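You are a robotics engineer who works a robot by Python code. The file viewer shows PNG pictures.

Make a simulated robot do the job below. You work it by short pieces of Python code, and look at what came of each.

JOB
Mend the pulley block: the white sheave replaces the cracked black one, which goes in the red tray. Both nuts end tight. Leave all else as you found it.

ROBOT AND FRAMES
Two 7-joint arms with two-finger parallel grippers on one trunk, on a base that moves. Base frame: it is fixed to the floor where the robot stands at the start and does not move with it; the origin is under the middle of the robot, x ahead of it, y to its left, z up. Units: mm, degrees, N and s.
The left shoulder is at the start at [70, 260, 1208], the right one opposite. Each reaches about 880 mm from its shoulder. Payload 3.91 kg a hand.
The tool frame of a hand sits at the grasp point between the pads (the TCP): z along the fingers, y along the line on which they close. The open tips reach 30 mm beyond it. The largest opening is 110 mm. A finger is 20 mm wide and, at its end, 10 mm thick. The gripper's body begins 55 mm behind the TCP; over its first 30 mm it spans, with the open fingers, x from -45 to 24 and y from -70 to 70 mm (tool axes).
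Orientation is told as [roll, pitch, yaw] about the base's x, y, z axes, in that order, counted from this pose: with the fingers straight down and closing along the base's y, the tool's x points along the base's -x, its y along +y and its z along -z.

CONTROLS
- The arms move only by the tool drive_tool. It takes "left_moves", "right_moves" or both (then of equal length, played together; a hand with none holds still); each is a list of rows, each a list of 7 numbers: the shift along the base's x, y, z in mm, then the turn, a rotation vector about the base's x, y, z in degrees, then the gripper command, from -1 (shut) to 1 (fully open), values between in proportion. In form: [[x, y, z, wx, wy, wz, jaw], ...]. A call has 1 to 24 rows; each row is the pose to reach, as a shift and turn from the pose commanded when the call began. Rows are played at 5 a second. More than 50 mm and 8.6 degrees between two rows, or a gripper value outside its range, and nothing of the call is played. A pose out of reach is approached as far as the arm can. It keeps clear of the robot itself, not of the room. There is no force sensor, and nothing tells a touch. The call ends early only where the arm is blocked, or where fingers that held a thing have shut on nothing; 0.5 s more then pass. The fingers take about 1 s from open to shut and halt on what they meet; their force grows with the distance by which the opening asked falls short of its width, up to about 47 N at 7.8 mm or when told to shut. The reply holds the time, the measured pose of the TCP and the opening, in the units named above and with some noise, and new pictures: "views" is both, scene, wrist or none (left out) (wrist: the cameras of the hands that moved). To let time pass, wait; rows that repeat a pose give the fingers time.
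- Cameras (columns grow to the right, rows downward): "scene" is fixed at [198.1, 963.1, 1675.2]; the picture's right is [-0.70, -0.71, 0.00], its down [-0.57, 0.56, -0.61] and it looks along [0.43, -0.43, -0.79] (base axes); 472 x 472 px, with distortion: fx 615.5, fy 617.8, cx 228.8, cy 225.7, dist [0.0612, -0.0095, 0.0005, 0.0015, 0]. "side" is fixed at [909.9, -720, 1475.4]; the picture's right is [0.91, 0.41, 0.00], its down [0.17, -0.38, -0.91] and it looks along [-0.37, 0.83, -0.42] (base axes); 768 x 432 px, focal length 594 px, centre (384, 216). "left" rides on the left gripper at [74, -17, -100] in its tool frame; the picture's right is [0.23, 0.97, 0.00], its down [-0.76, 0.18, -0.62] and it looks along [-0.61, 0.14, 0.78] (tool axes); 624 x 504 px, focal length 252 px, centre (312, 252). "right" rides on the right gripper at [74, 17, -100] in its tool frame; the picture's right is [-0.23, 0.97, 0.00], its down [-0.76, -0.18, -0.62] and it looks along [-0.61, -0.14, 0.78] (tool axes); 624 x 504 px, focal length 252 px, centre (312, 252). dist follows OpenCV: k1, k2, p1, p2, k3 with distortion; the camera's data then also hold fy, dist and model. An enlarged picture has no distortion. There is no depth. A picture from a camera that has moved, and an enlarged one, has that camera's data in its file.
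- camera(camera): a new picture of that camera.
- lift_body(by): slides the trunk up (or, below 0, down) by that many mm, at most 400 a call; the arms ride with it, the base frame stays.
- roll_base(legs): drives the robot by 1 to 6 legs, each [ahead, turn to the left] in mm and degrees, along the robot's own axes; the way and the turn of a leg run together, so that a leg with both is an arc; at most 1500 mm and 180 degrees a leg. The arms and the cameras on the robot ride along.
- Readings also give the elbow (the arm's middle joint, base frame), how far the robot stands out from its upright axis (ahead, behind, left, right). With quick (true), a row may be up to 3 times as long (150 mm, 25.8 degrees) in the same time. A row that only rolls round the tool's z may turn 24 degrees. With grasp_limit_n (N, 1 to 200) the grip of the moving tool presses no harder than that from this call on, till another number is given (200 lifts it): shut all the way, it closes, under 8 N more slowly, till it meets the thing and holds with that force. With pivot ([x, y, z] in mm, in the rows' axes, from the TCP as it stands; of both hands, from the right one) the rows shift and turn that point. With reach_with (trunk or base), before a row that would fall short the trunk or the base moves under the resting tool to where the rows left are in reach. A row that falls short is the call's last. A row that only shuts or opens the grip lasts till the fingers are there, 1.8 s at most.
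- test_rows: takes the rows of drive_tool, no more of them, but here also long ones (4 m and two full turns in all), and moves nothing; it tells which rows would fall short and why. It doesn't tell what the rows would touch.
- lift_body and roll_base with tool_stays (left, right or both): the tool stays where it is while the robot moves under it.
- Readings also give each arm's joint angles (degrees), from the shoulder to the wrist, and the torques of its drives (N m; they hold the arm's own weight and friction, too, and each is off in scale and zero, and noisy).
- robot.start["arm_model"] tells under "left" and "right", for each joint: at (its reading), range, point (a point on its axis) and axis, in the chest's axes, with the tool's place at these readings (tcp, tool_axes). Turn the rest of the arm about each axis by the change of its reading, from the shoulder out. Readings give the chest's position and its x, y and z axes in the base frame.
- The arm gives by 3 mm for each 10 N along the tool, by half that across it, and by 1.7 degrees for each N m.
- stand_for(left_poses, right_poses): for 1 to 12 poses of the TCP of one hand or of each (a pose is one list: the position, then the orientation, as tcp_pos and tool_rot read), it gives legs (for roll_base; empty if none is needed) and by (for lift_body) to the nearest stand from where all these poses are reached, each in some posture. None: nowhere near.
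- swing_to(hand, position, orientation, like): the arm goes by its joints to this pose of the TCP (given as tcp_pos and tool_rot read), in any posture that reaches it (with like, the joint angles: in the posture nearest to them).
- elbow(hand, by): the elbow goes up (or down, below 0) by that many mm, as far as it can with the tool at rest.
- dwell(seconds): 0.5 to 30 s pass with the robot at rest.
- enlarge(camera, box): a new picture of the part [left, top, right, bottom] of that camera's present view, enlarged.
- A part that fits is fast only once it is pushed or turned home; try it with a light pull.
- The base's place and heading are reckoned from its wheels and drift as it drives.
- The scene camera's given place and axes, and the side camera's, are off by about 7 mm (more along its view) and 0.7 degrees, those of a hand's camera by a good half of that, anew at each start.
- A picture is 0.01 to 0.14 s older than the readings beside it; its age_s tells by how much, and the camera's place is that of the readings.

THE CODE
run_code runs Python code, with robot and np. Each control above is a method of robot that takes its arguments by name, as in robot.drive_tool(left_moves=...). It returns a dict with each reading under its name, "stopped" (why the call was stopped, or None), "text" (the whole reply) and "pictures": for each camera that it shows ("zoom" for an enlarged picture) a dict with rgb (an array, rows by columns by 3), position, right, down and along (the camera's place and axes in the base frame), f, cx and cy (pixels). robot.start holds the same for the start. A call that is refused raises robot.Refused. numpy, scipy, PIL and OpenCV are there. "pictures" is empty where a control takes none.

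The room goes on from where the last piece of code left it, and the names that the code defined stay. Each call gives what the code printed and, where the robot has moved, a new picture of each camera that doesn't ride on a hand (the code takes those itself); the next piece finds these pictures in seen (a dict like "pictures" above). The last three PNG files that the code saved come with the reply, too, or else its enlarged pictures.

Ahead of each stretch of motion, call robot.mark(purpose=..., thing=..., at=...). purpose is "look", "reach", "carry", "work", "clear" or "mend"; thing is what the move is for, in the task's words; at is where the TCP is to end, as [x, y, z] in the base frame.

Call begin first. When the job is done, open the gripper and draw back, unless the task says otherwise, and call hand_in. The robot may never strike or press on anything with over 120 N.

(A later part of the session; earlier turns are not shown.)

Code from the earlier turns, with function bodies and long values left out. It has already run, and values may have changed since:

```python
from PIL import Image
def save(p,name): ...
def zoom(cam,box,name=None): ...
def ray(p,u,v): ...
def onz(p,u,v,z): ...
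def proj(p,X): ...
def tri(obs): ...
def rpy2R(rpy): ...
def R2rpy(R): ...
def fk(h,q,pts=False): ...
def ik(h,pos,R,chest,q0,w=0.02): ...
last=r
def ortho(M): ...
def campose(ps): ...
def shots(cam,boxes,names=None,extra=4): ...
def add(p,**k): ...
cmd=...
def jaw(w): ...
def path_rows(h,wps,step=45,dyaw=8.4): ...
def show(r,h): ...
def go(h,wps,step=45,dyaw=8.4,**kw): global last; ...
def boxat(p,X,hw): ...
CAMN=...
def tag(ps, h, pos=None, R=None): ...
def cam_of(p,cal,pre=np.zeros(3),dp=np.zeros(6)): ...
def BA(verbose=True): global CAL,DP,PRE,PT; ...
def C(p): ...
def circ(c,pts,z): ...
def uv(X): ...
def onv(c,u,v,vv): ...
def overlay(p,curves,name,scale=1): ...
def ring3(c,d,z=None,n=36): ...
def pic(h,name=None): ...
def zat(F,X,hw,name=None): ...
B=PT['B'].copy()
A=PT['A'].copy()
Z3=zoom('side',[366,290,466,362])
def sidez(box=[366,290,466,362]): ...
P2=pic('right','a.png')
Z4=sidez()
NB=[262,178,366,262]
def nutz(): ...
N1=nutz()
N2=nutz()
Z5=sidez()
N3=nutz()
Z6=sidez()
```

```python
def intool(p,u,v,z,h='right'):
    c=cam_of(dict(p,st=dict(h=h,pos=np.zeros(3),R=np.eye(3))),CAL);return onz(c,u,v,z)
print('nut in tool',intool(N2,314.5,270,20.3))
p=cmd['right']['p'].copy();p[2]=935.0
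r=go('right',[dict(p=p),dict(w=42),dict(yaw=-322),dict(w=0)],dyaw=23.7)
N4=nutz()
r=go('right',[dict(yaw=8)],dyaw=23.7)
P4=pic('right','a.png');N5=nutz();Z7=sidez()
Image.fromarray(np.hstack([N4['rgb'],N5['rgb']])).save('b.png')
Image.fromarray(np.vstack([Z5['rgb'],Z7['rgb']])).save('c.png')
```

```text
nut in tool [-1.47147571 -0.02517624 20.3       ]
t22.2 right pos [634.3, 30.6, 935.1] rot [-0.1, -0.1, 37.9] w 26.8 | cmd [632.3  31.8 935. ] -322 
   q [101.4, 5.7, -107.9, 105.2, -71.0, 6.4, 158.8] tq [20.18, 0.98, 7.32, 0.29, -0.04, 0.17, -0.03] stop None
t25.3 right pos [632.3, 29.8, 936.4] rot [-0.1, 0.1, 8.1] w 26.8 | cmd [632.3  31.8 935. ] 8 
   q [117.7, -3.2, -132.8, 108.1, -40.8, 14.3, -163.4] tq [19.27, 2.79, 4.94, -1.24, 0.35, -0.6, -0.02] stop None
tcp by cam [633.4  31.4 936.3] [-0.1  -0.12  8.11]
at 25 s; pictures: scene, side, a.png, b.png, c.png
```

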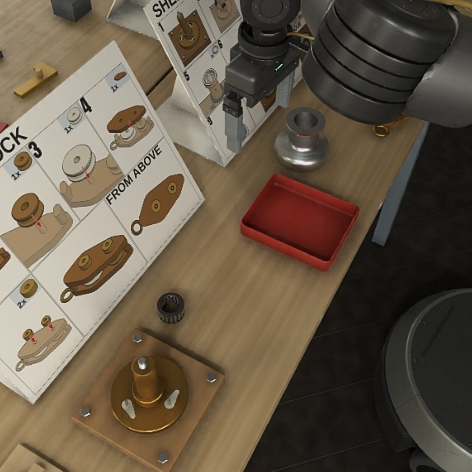

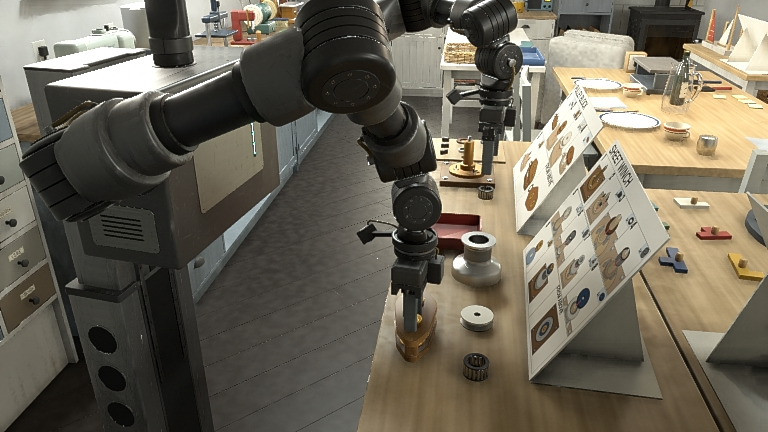

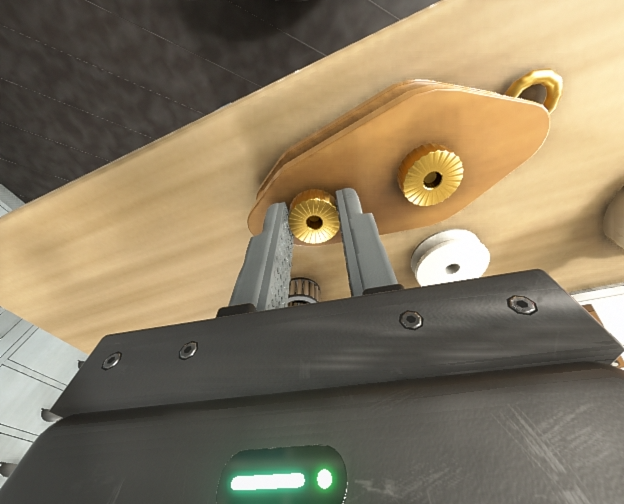

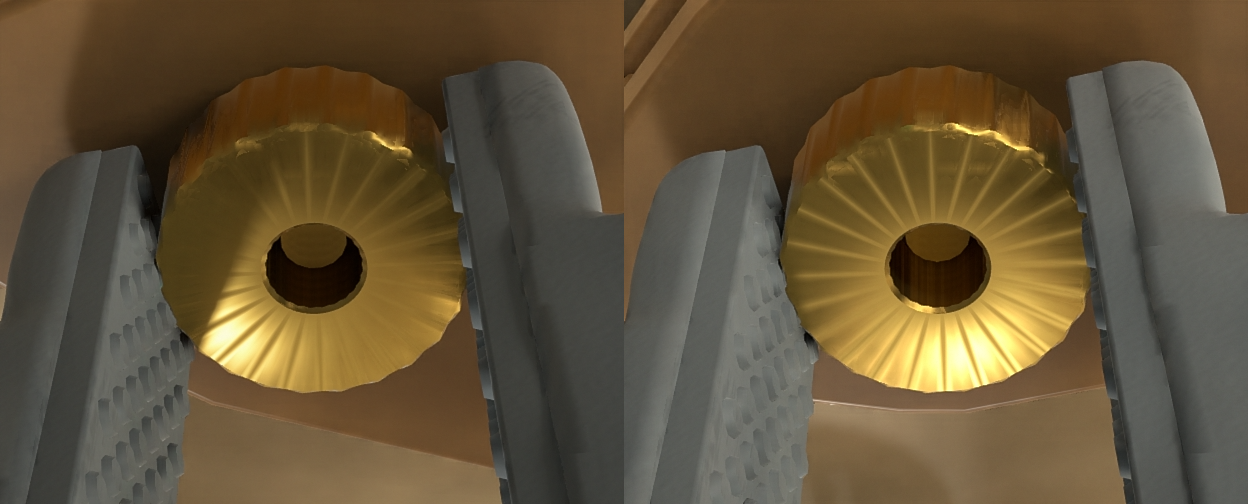

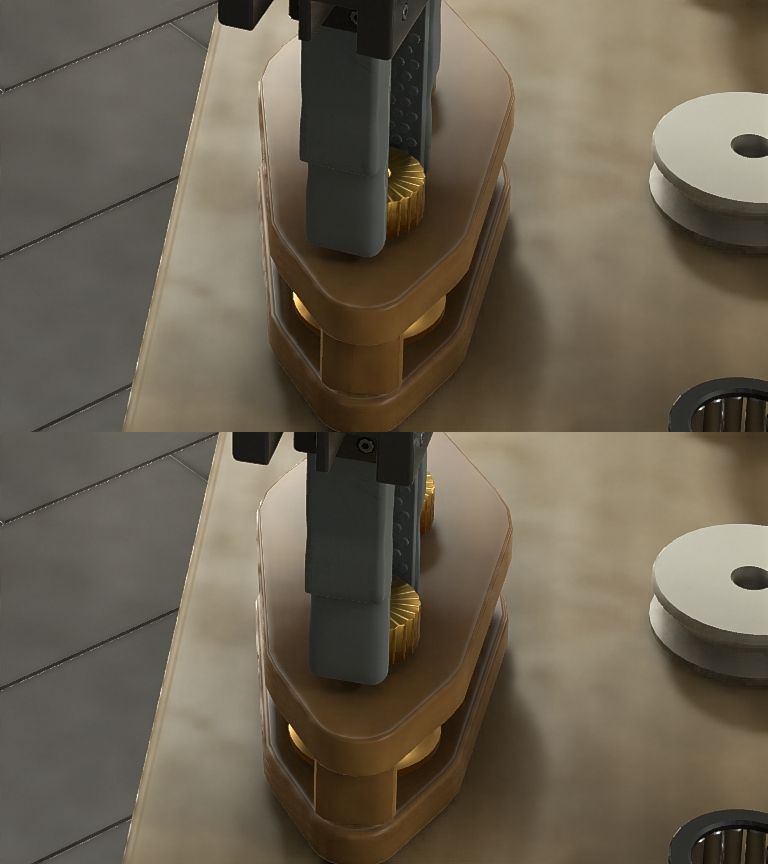

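```python
p=cmd['right']['p'].copy();p[2]=936.3;p[0]+=0.3
r=go('right',[dict(p=p,w=42),dict(w=42),dict(yaw=-326),dict(w=0)],dyaw=23.9)
N6=nutz()
r=go('right',[dict(yaw=8)],dyaw=23.9)
P5=pic('right','a.png');N7=nutz();Z8=sidez()
Image.fromarray(np.hstack([N6['rgb'],N7['rgb']])).save('b.png')
Image.fromarray(np.vstack([Z7['rgb'],Z8['rgb']])).save('c.png')
```

```text
t29.8 right pos [634.7, 29.8, 936.7] rot [-0.2, -0.1, 33.7] w 26.6 | cmd [632.6  31.8 936.3] -326 
   q [100.9, 5.8, -106.8, 105.0, -72.3, 6.3, 162.7] tq [20.74, 0.63, 7.62, 0.34, 0.3, -0.2, 0.03] stop None
t33.2 right pos [634.7, 30.3, 937.2] rot [0.0, -0.1, 8.3] w 26.6 | cmd [632.6  31.8 936.3] 8 
   q [116.5, -2.2, -130.5, 107.6, -43.8, 14.1, -164.6] tq [18.86, 1.58, 5.01, -1.09, 0.29, -0.14, 0.0] stop None
tcp by cam [633.7  32.  937.1] [-0.09 -0.08  8.33]
at 33 s; pictures: scene, side, a.png, b.png, c.png
```

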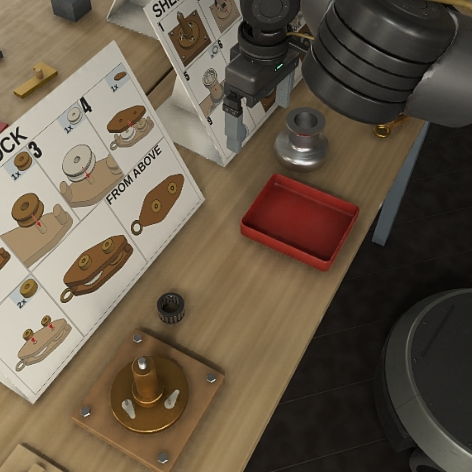

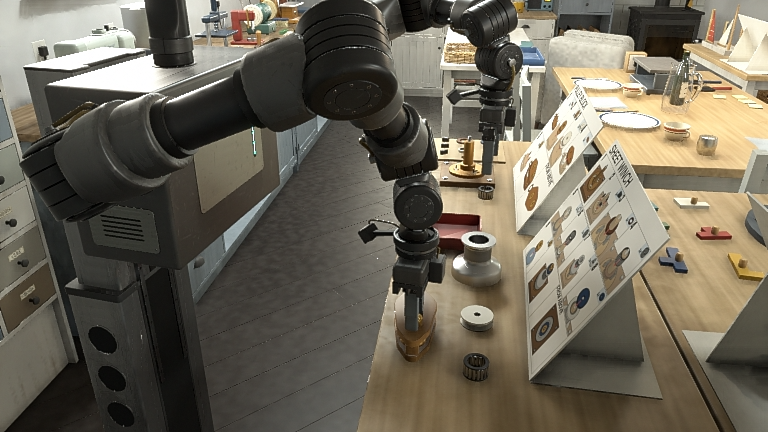

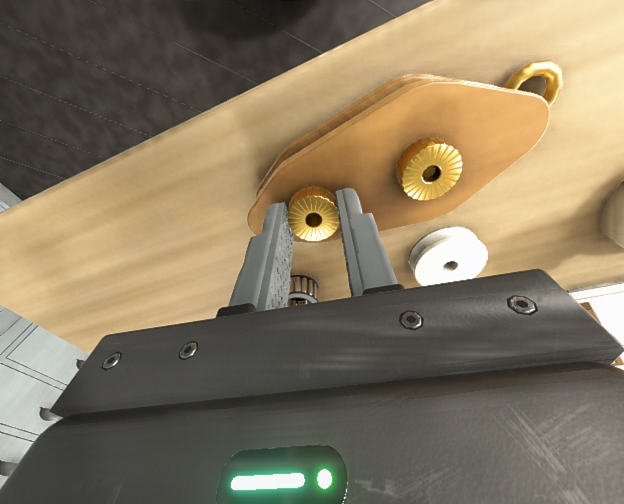

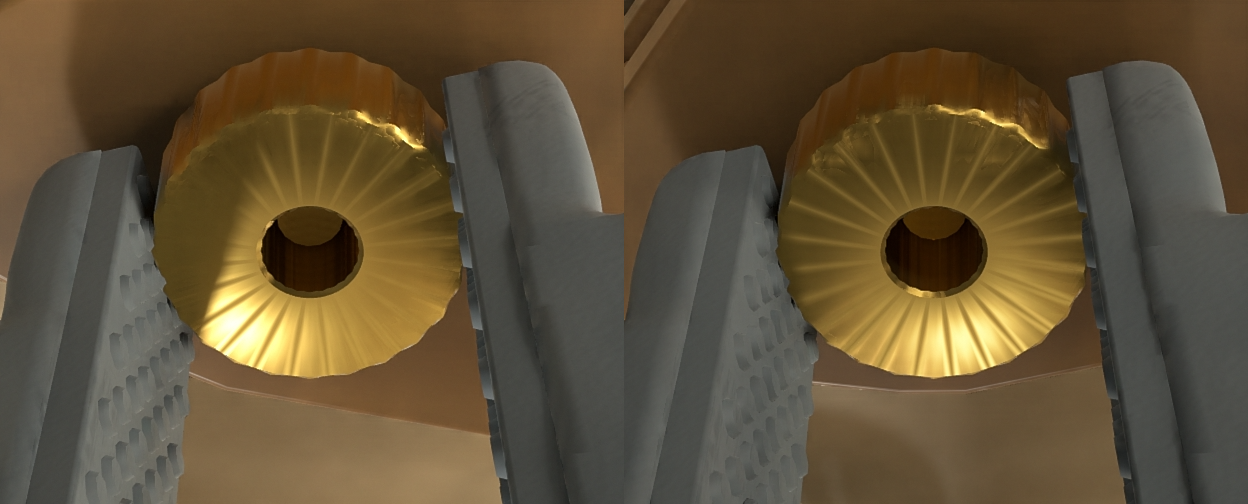

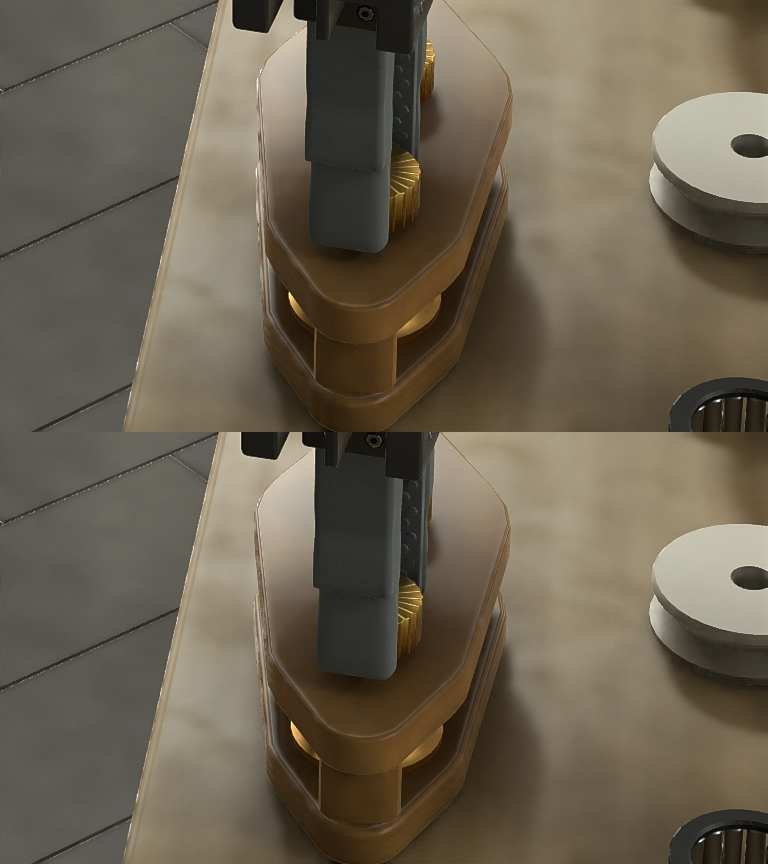

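```python
r=go('right',[dict(p=cmd['right']['p']+[0,0,3.5])])
N8=nutz();Z9=sidez()
Image.fromarray(np.hstack([N7['rgb'],N8['rgb']])).save('b.png')
Image.fromarray(np.vstack([Z8['rgb'],Z9['rgb']])).save('c.png')
```

```text
t33.9 right pos [634.4, 30.0, 937.4] rot [-0.2, 0.0, 8.1] w 26.6 | cmd [632.6  31.8 939.8] 8 
   q [116.5, -2.1, -130.4, 107.8, -43.9, 14.2, -164.4] tq [21.45, 2.75, 6.2, -2.02, -0.04, -0.24, 0.05] stop None
at 34 s; pictures: scene, side, b.png, c.png
```

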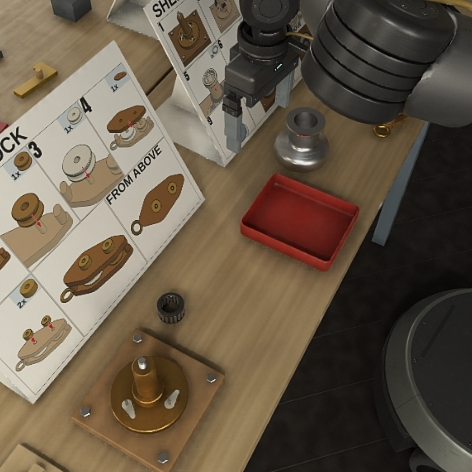

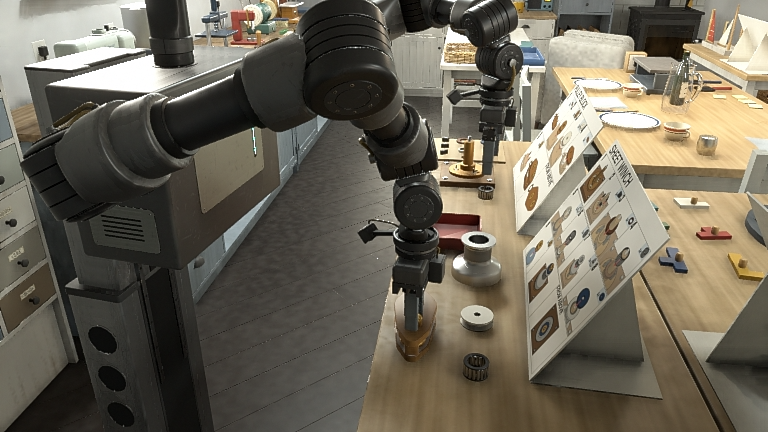

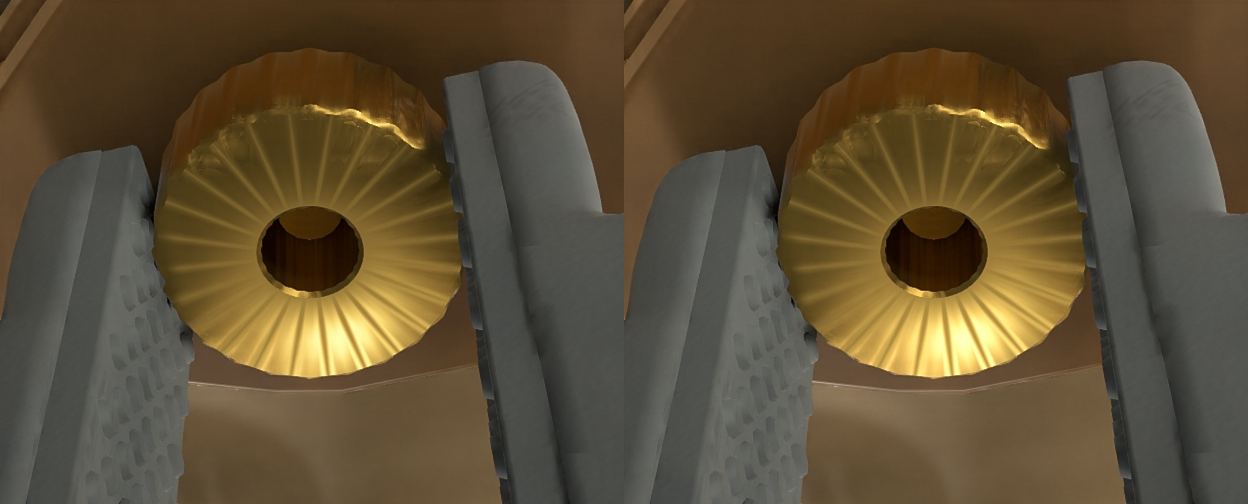

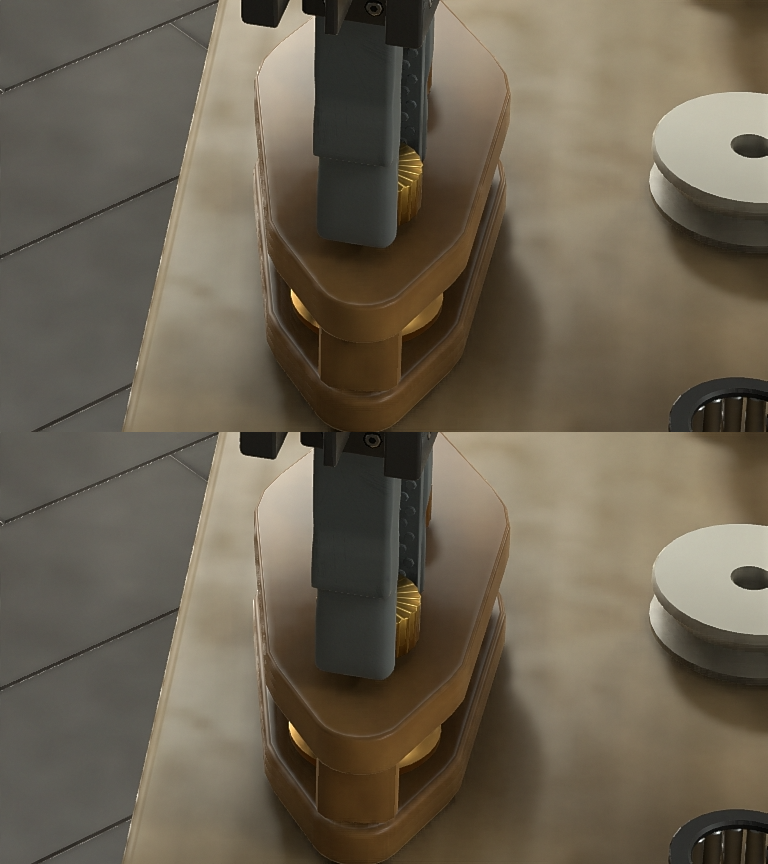

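```python
print(intool(N7,310.5,252,20.3))
def stroke_off(z,dxy=(0,0)):
    global Na,Nb,Za,Zb,PP
    p=cmd['right']['p'].copy();p[2]=z;p[:2]+=dxy
    go('right',[dict(p=p,w=42),dict(w=42),dict(yaw=-326),dict(w=0)],dyaw=23.9)
    Na=nutz();Za=sidez()
    go('right',[dict(yaw=8)],dyaw=23.9)
    PP=pic('right','a.png');Nb=nutz();Zb=sidez()
    Image.fromarray(np.hstack([Na['rgb'],Nb['rgb']])).save('b.png')
    Image.fromarray(np.vstack([Za['rgb'],Zb['rgb']])).save('c.png')
stroke_off(937.5,(-0.3,0))
```

```text
[ 0.44648068  0.04550301 20.3       ]
t38.3 right pos [632.2, 30.6, 938.1] rot [-0.2, 0.1, 33.7] w 26.4 | cmd [632.3  31.8 937.5] -326 
   q [102.3, 5.4, -108.6, 105.3, -70.3, 7.3, 163.1] tq [21.04, 1.09, 7.42, -0.33, 0.08, -0.39, 0.02] stop None
t41.6 right pos [633.5, 30.9, 938.6] rot [-0.2, 0.1, 8.2] w 26.4 | cmd [632.3  31.8 937.5] 8 
   q [116.1, -1.6, -129.5, 107.8, -45.0, 14.0, -164.7] tq [19.44, 1.84, 5.05, -1.22, -0.16, -0.45, 0.06] stop None
tcp by cam [632.2  30.  938.2] [-0.12  0.06  8.32]
at 42 s; pictures: scene, side, a.png, b.png, c.png
```

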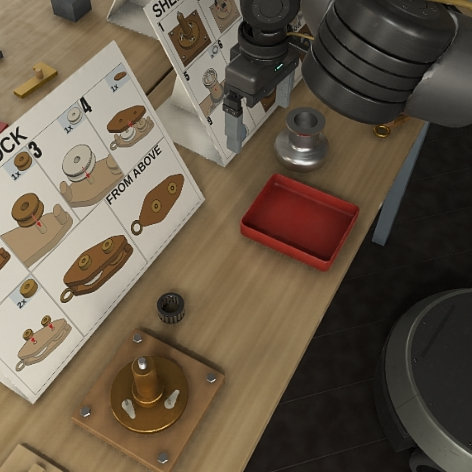

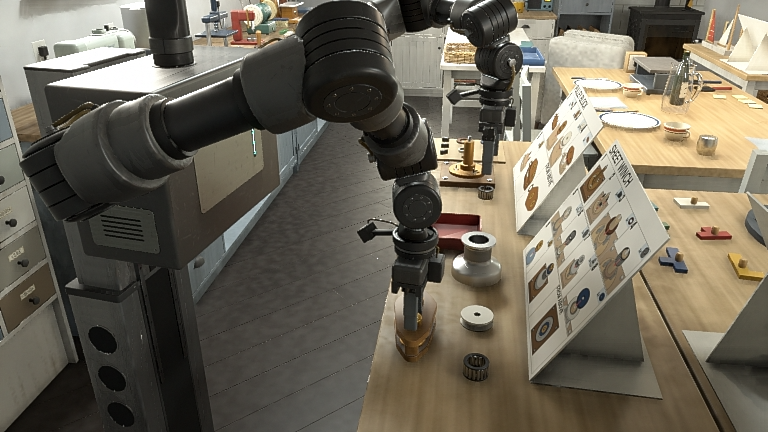

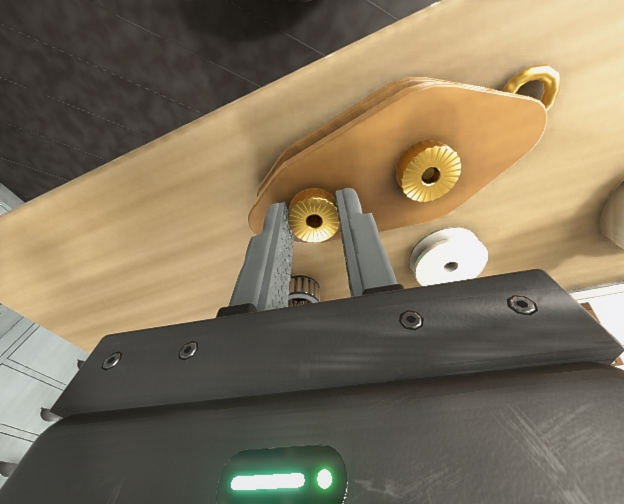

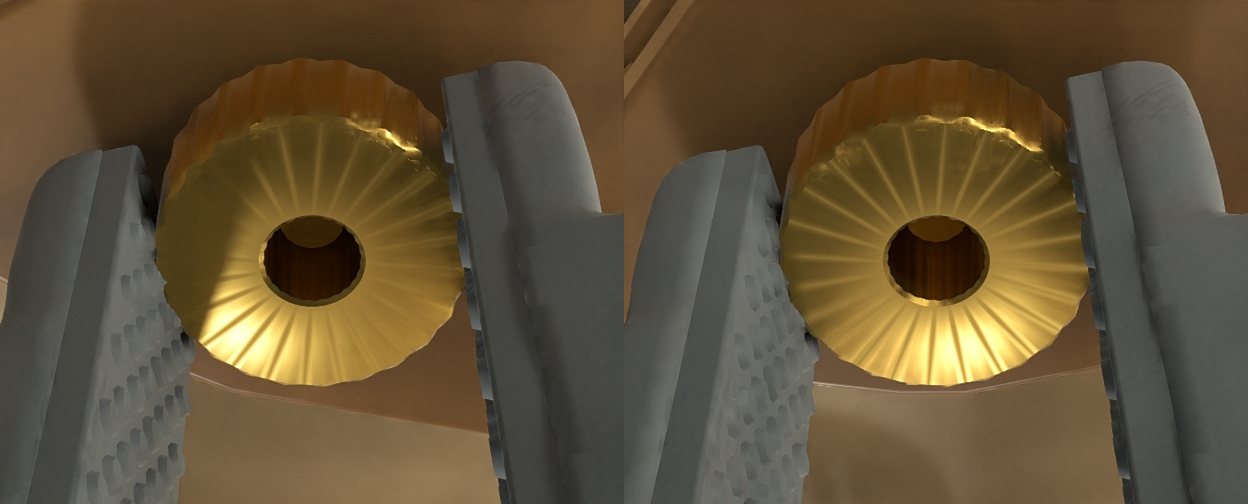

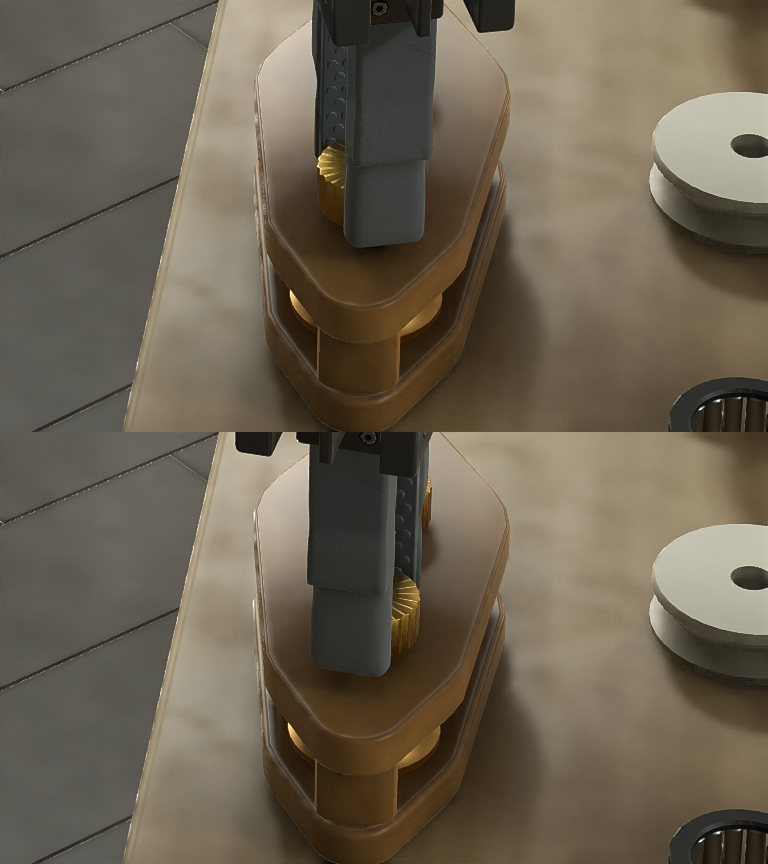

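```python
stroke_off(938.7)
```

```text
t45.9 right pos [632.9, 30.2, 939.8] rot [-0.1, 0.0, 33.9] w 26.2 | cmd [632.3  31.8 938.7] -326 
   q [102.3, 5.6, -108.0, 105.3, -70.8, 7.4, 163.1] tq [21.06, 1.17, 7.56, 0.05, 0.21, -0.3, -0.01] stop None
t49.2 right pos [632.8, 30.4, 940.2] rot [0.1, -0.1, 8.1] w 26.2 | cmd [632.3  31.8 938.7] 8 
   q [117.4, -2.6, -131.5, 108.0, -42.3, 14.4, -163.8] tq [19.2, 1.98, 4.96, -1.38, 0.21, -0.32, 0.02] stop None
tcp by cam [632.8  31.3 939.9] [-0.08 -0.12  8.14]
at 49 s; pictures: scene, side, a.png, b.png, c.png
```

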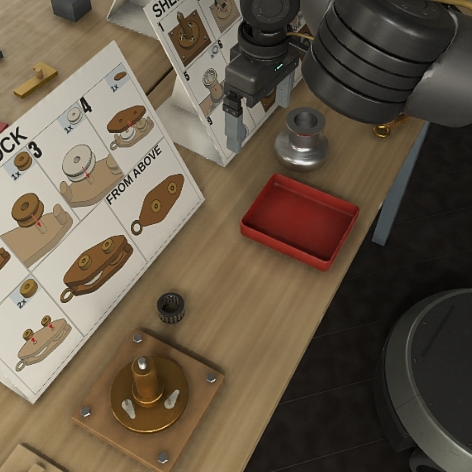

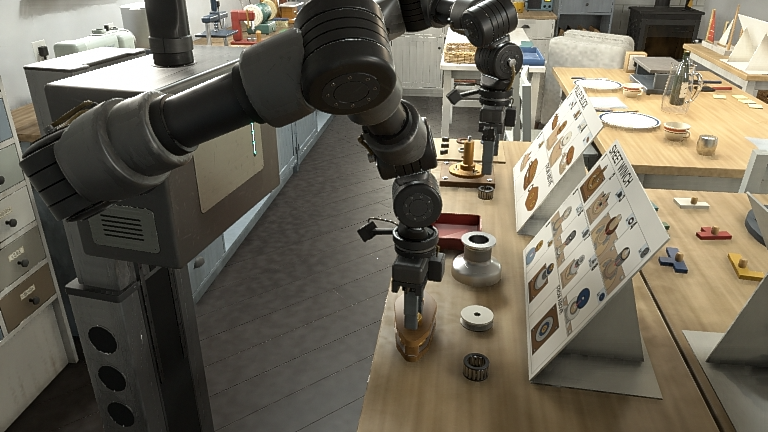

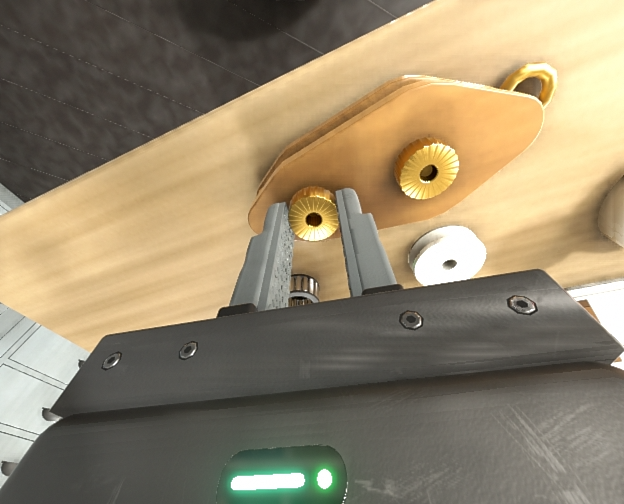

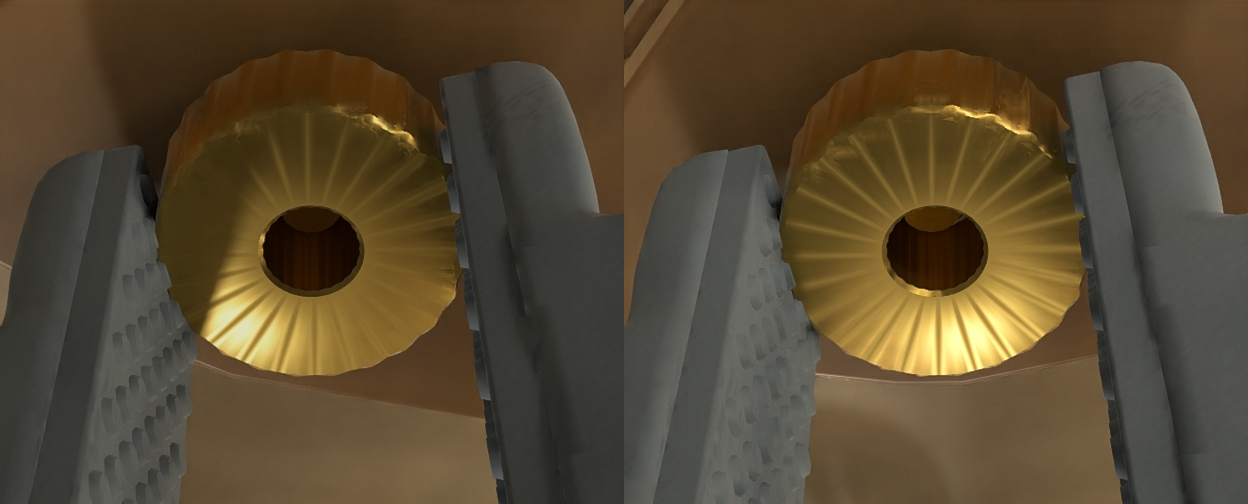

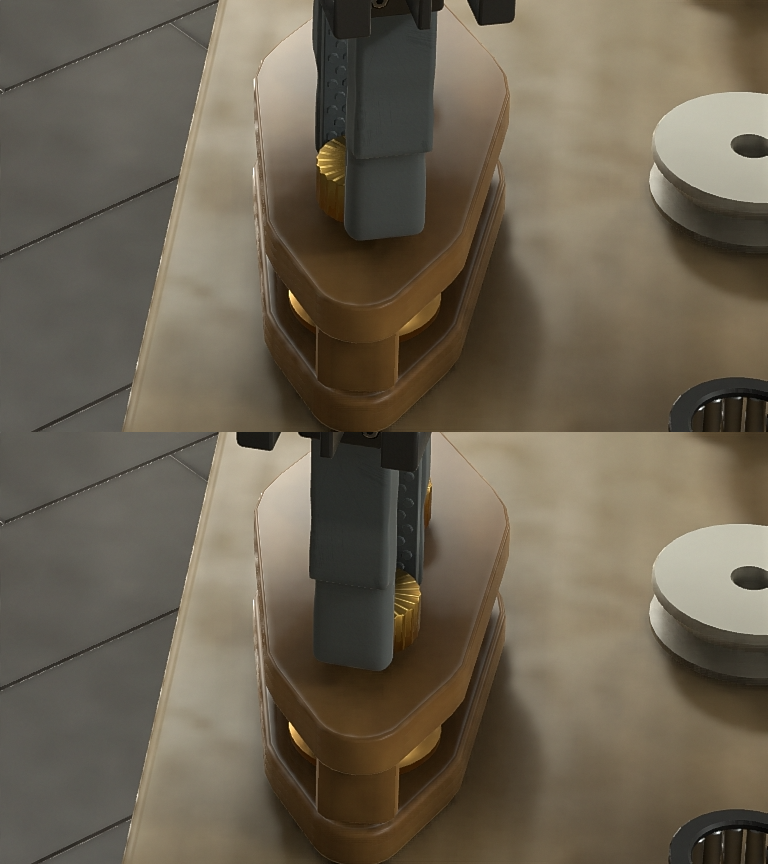

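```python
NBhold=Nb;B_off_cmd=cmd['right']['p'].copy()
robot.mark(purpose='carry',thing='first nut',at=[668,-62,894])
r=go('right',[dict(p=cmd['right']['p']+[0,0,6]),dict(p=cmd['right']['p']+[0,0,20])])
P6=pic('right','a.png');N9=nutz();Z10=sidez()
Image.fromarray(np.hstack([Nb['rgb'],N9['rgb']])).save('b.png')
Image.fromarray(np.vstack([Zb['rgb'],Z10['rgb']])).save('c.png')
```

```text
t49.9 right pos [633.2, 30.7, 960.4] rot [0.1, -0.1, 8.1] w 26.2 | cmd [632.3  31.8 958.7] 8 
   q [119.7, -1.8, -130.2, 108.8, -43.0, 16.5, -163.6] tq [19.84, 2.5, 5.59, -1.85, -0.06, -0.19, 0.09] stop None
tcp by cam [632.8  31.6 960.6] [-0.01 -0.05  8.15]
at 50 s; pictures: scene, side, a.png, b.png, c.png
```

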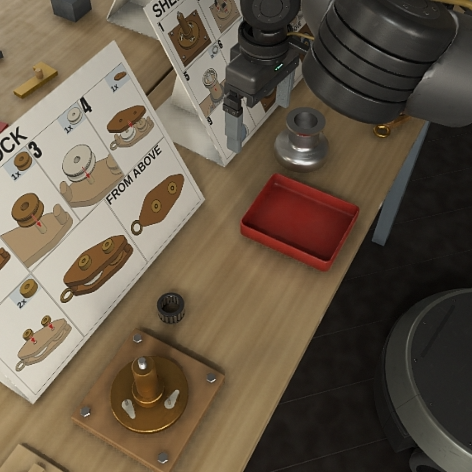

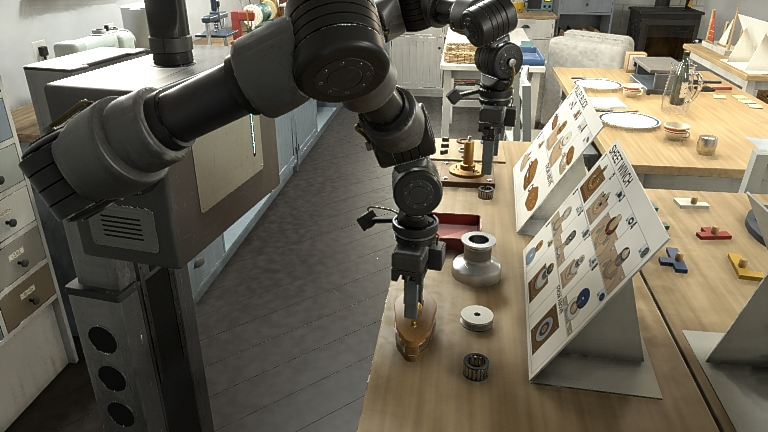

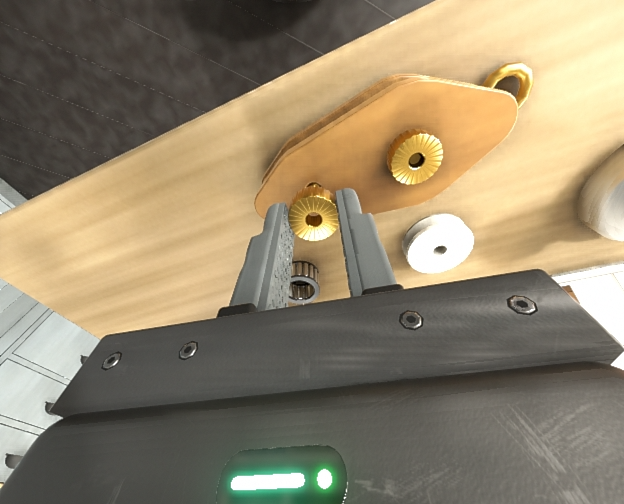

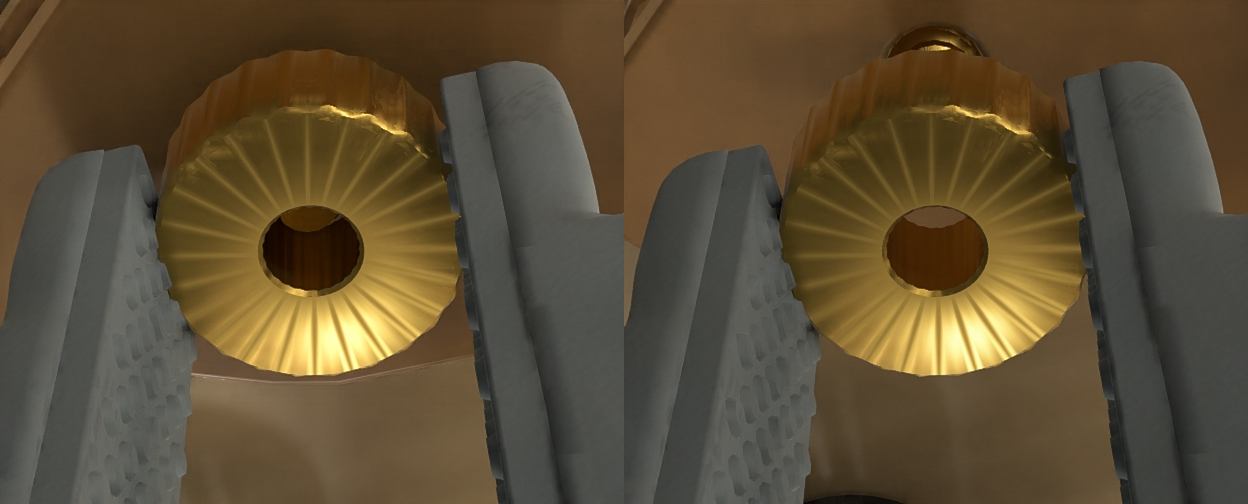

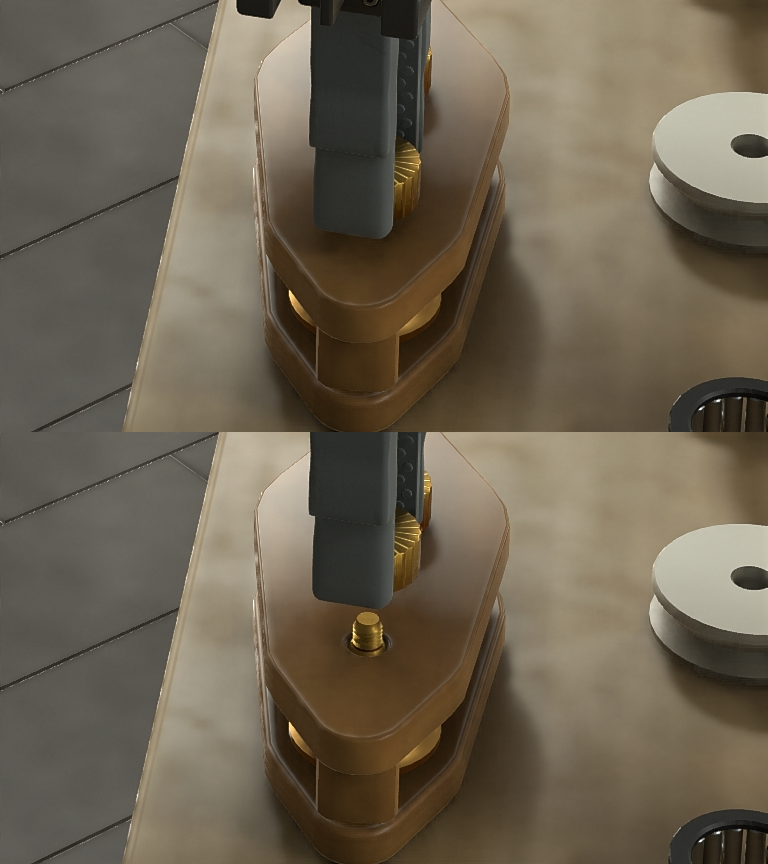

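```python
def sync(h,p=None):
    p=p or robot.camera(camera=h)['pictures'][h]
    M=np.stack([p['right'],p['down'],p['along']],1);Rt=ortho(M)@CAMN[h][1].T;pc=p['position']-Rt@CAMN[h][0]
    m=(np.array(last[h+'_tcp_pos'])+pc)/2
    cmd[h]['p']=0.75*m+0.25*cmd[h]['p'];print('sync',h,cmd[h]['p'].round(1))
sync('right');P6=pic('right')
Va=zat(P6,A,52,'a.png')
r=go('right',[dict(p=[655,-40,955],yaw=-67),dict(p=[664,-62,925],yaw=-109),dict(p=[665,-64,902],yaw=-134),dict(p=[665,-64,894.3],n=2)])
P7=pic('right','b.png');sidez([370,340,510,420]);save(sidez([370,350,510,430]),'c.png')
```

```text
sync right [632.8  31.3 960. ]
tcp by cam [632.8  31.6 960.6] [-0.01 -0.05  8.15]
t54.0 right pos [665.3, -63.9, 893.5] rot [-0.1, -0.1, -134.0] w 26.2 | cmd [665.  -64.  894.3] -134 
   q [104.6, 15.9, -124.0, 109.1, -57.4, 4.0, -38.1] tq [21.39, 0.27, 6.69, 0.1, 0.1, -0.39, -0.01] stop None
tcp by cam [665.1 -64.9 893.2] [  -0.02   -0.01 -133.79]
at 54 s; pictures: scene, side, a.png, b.png, c.png
```

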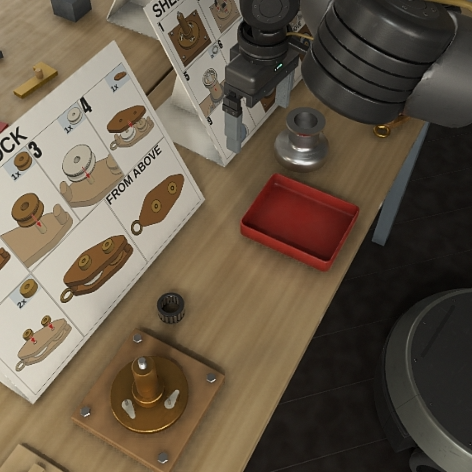

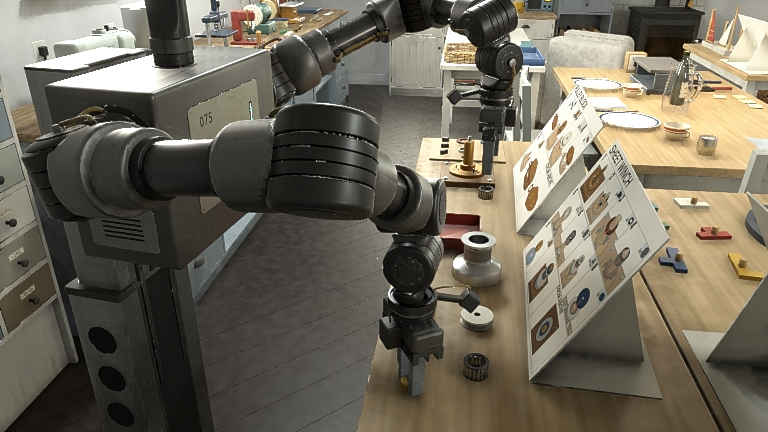

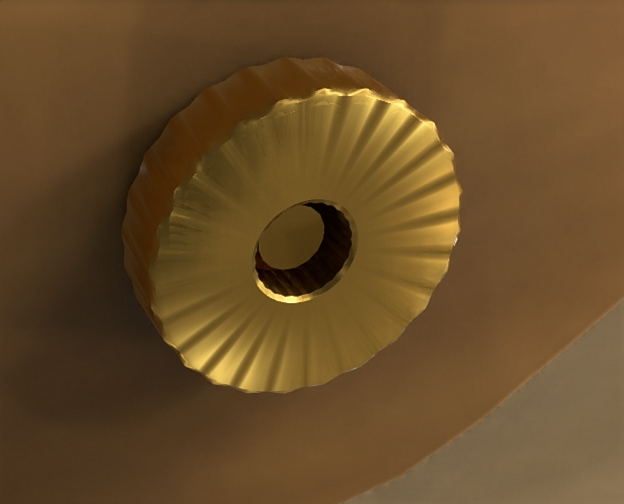

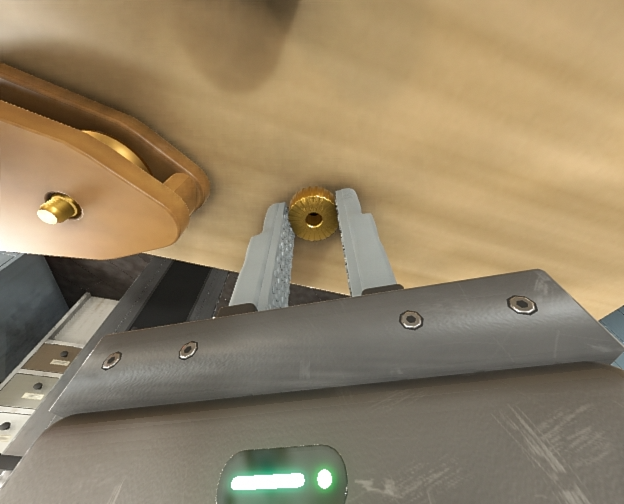

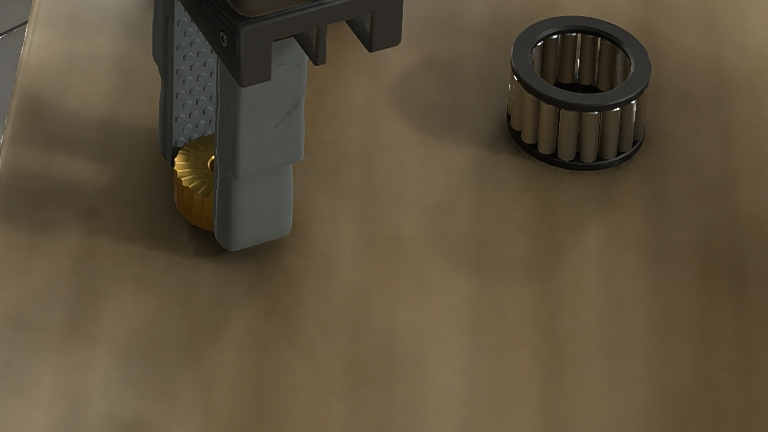

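```python
A=onz(C(Va),305,251,913.4);print('A',A)
robot.mark(purpose='clear',thing='first nut',at=[665,-64,894])
N10=nutz();r=go('right',[dict(w=42)]);N11=nutz()
Image.fromarray(np.hstack([N10['rgb'],N11['rgb']])).save('a.png')
robot.mark(purpose='reach',thing='second nut',at=[A[0],A[1],934])
r=go('right',[dict(p=[665,-64,925],yaw=-159.5),dict(p=[655,-35,962],yaw=-202),dict(p=[620,70,962],yaw=-295.5),dict(p=[A[0],A[1],950],yaw=-329.5)],dyaw=8.5)
P8=pic('right');V8=zat(P8,A,52,'b.png');print(proj(C(V8),A))
Z11=sidez([350,285,490,400]);save(Z11,'c.png')
```

```text
A [615.24398021  90.87305425 913.4       ]
t54.8 right pos [665.4, -63.9, 893.4] rot [-0.1, -0.1, -133.9] w 42.2 | cmd [665.  -64.  894.3] -134 
   q [104.5, 15.9, -124.0, 109.0, -57.4, 4.0, -38.2] tq [21.65, -0.35, 6.69, 0.15, 0.03, -0.32, 0.04] stop None
t60.0 right pos [614.8, 90.8, 949.0] rot [0.0, -0.1, 30.6] w 42.2 | cmd [615.2  90.9 950. ] -329.5 
   q [102.2, -3.0, -105.2, 98.8, -72.6, 9.5, 168.9] tq [21.01, 1.93, 7.36, 0.02, 0.1, -0.35, -0.01] stop None
tcp by cam [615.8  91.3 948.6] [-0.   -0.13 30.54]
[315.60465259 254.14451625]
at 60 s; pictures: scene, side, a.png, b.png, c.png
```

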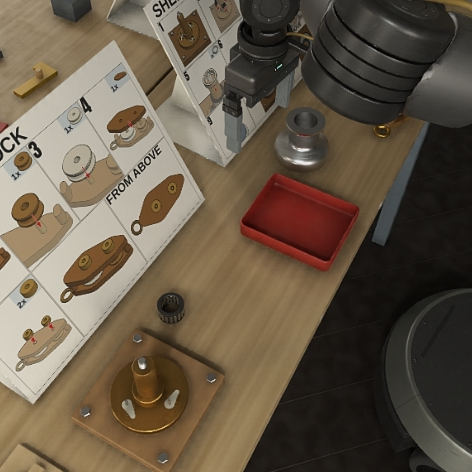

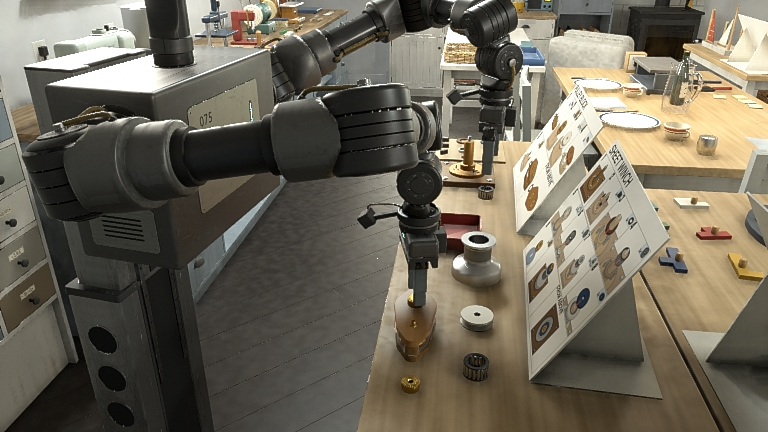

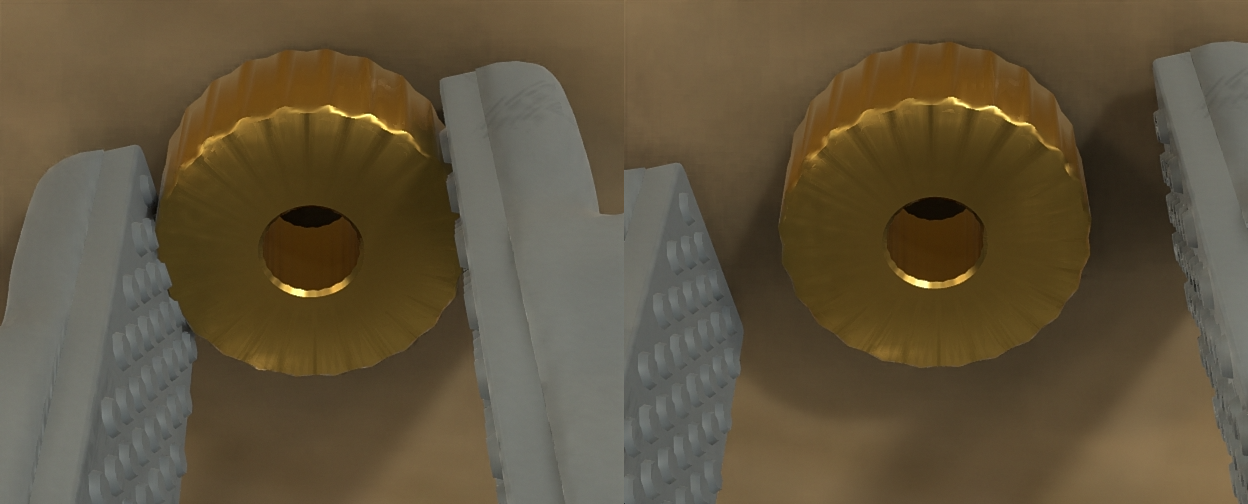

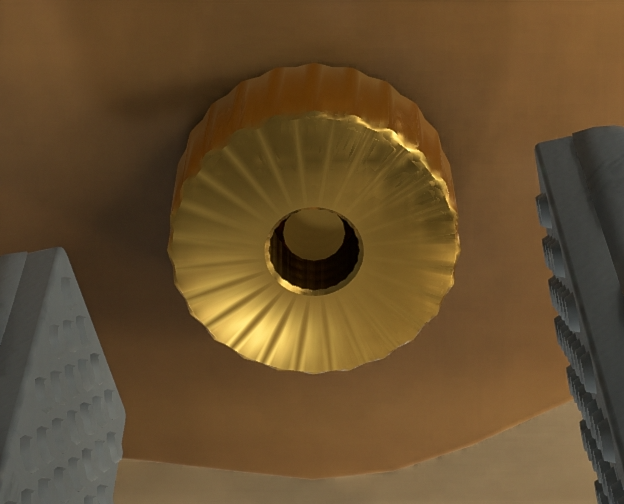

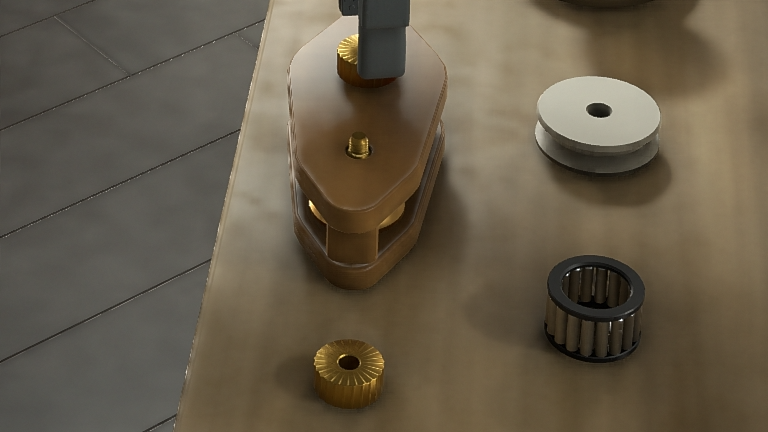

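```python
sync('right')
cur=cmd['right']['p'].copy()
r=go('right',[dict(p=[cur[0],cur[1],934.3],n=2),dict(w=0)])
Na=nutz();Za=sidez()
robot.mark(purpose='work',thing='second nut',at=[cur[0],cur[1],934])
r=go('right',[dict(p=[cur[0],cur[1],932.3]),dict(yaw=-283,n=4)],dyaw=23.9)
PP=pic('right','a.png');Nb=nutz();Zb=sidez()
Image.fromarray(np.hstack([Na['rgb'],Nb['rgb']])).save('b.png')
Image.fromarray(np.vstack([Za['rgb'],Zb['rgb']])).save('c.png')
```

```text
sync right [615.3  91.  949.1]
t61.4 right pos [615.7, 89.7, 934.9] rot [-0.2, 0.1, 30.6] w 26.2 | cmd [615.3  91.  934.3] -329.5 
   q [100.6, -3.2, -106.1, 98.2, -72.0, 8.1, 168.3] tq [20.57, 1.86, 7.42, 0.02, 0.04, -0.38, 0.06] stop None
t62.8 right pos [614.5, 91.0, 934.5] rot [0.0, 0.0, 76.7] w 26.2 | cmd [615.3  91.  932.3] -283 
   q [104.5, -4.4, -111.8, 99.1, -65.0, 10.8, 124.2] tq [19.58, 2.47, 5.85, -0.68, -0.18, -0.77, 0.0] stop None
tcp by cam [614.9  92.8 935.2] [ 0.04 -0.15 76.76]
at 63 s; pictures: scene, side, a.png, b.png, c.png
```

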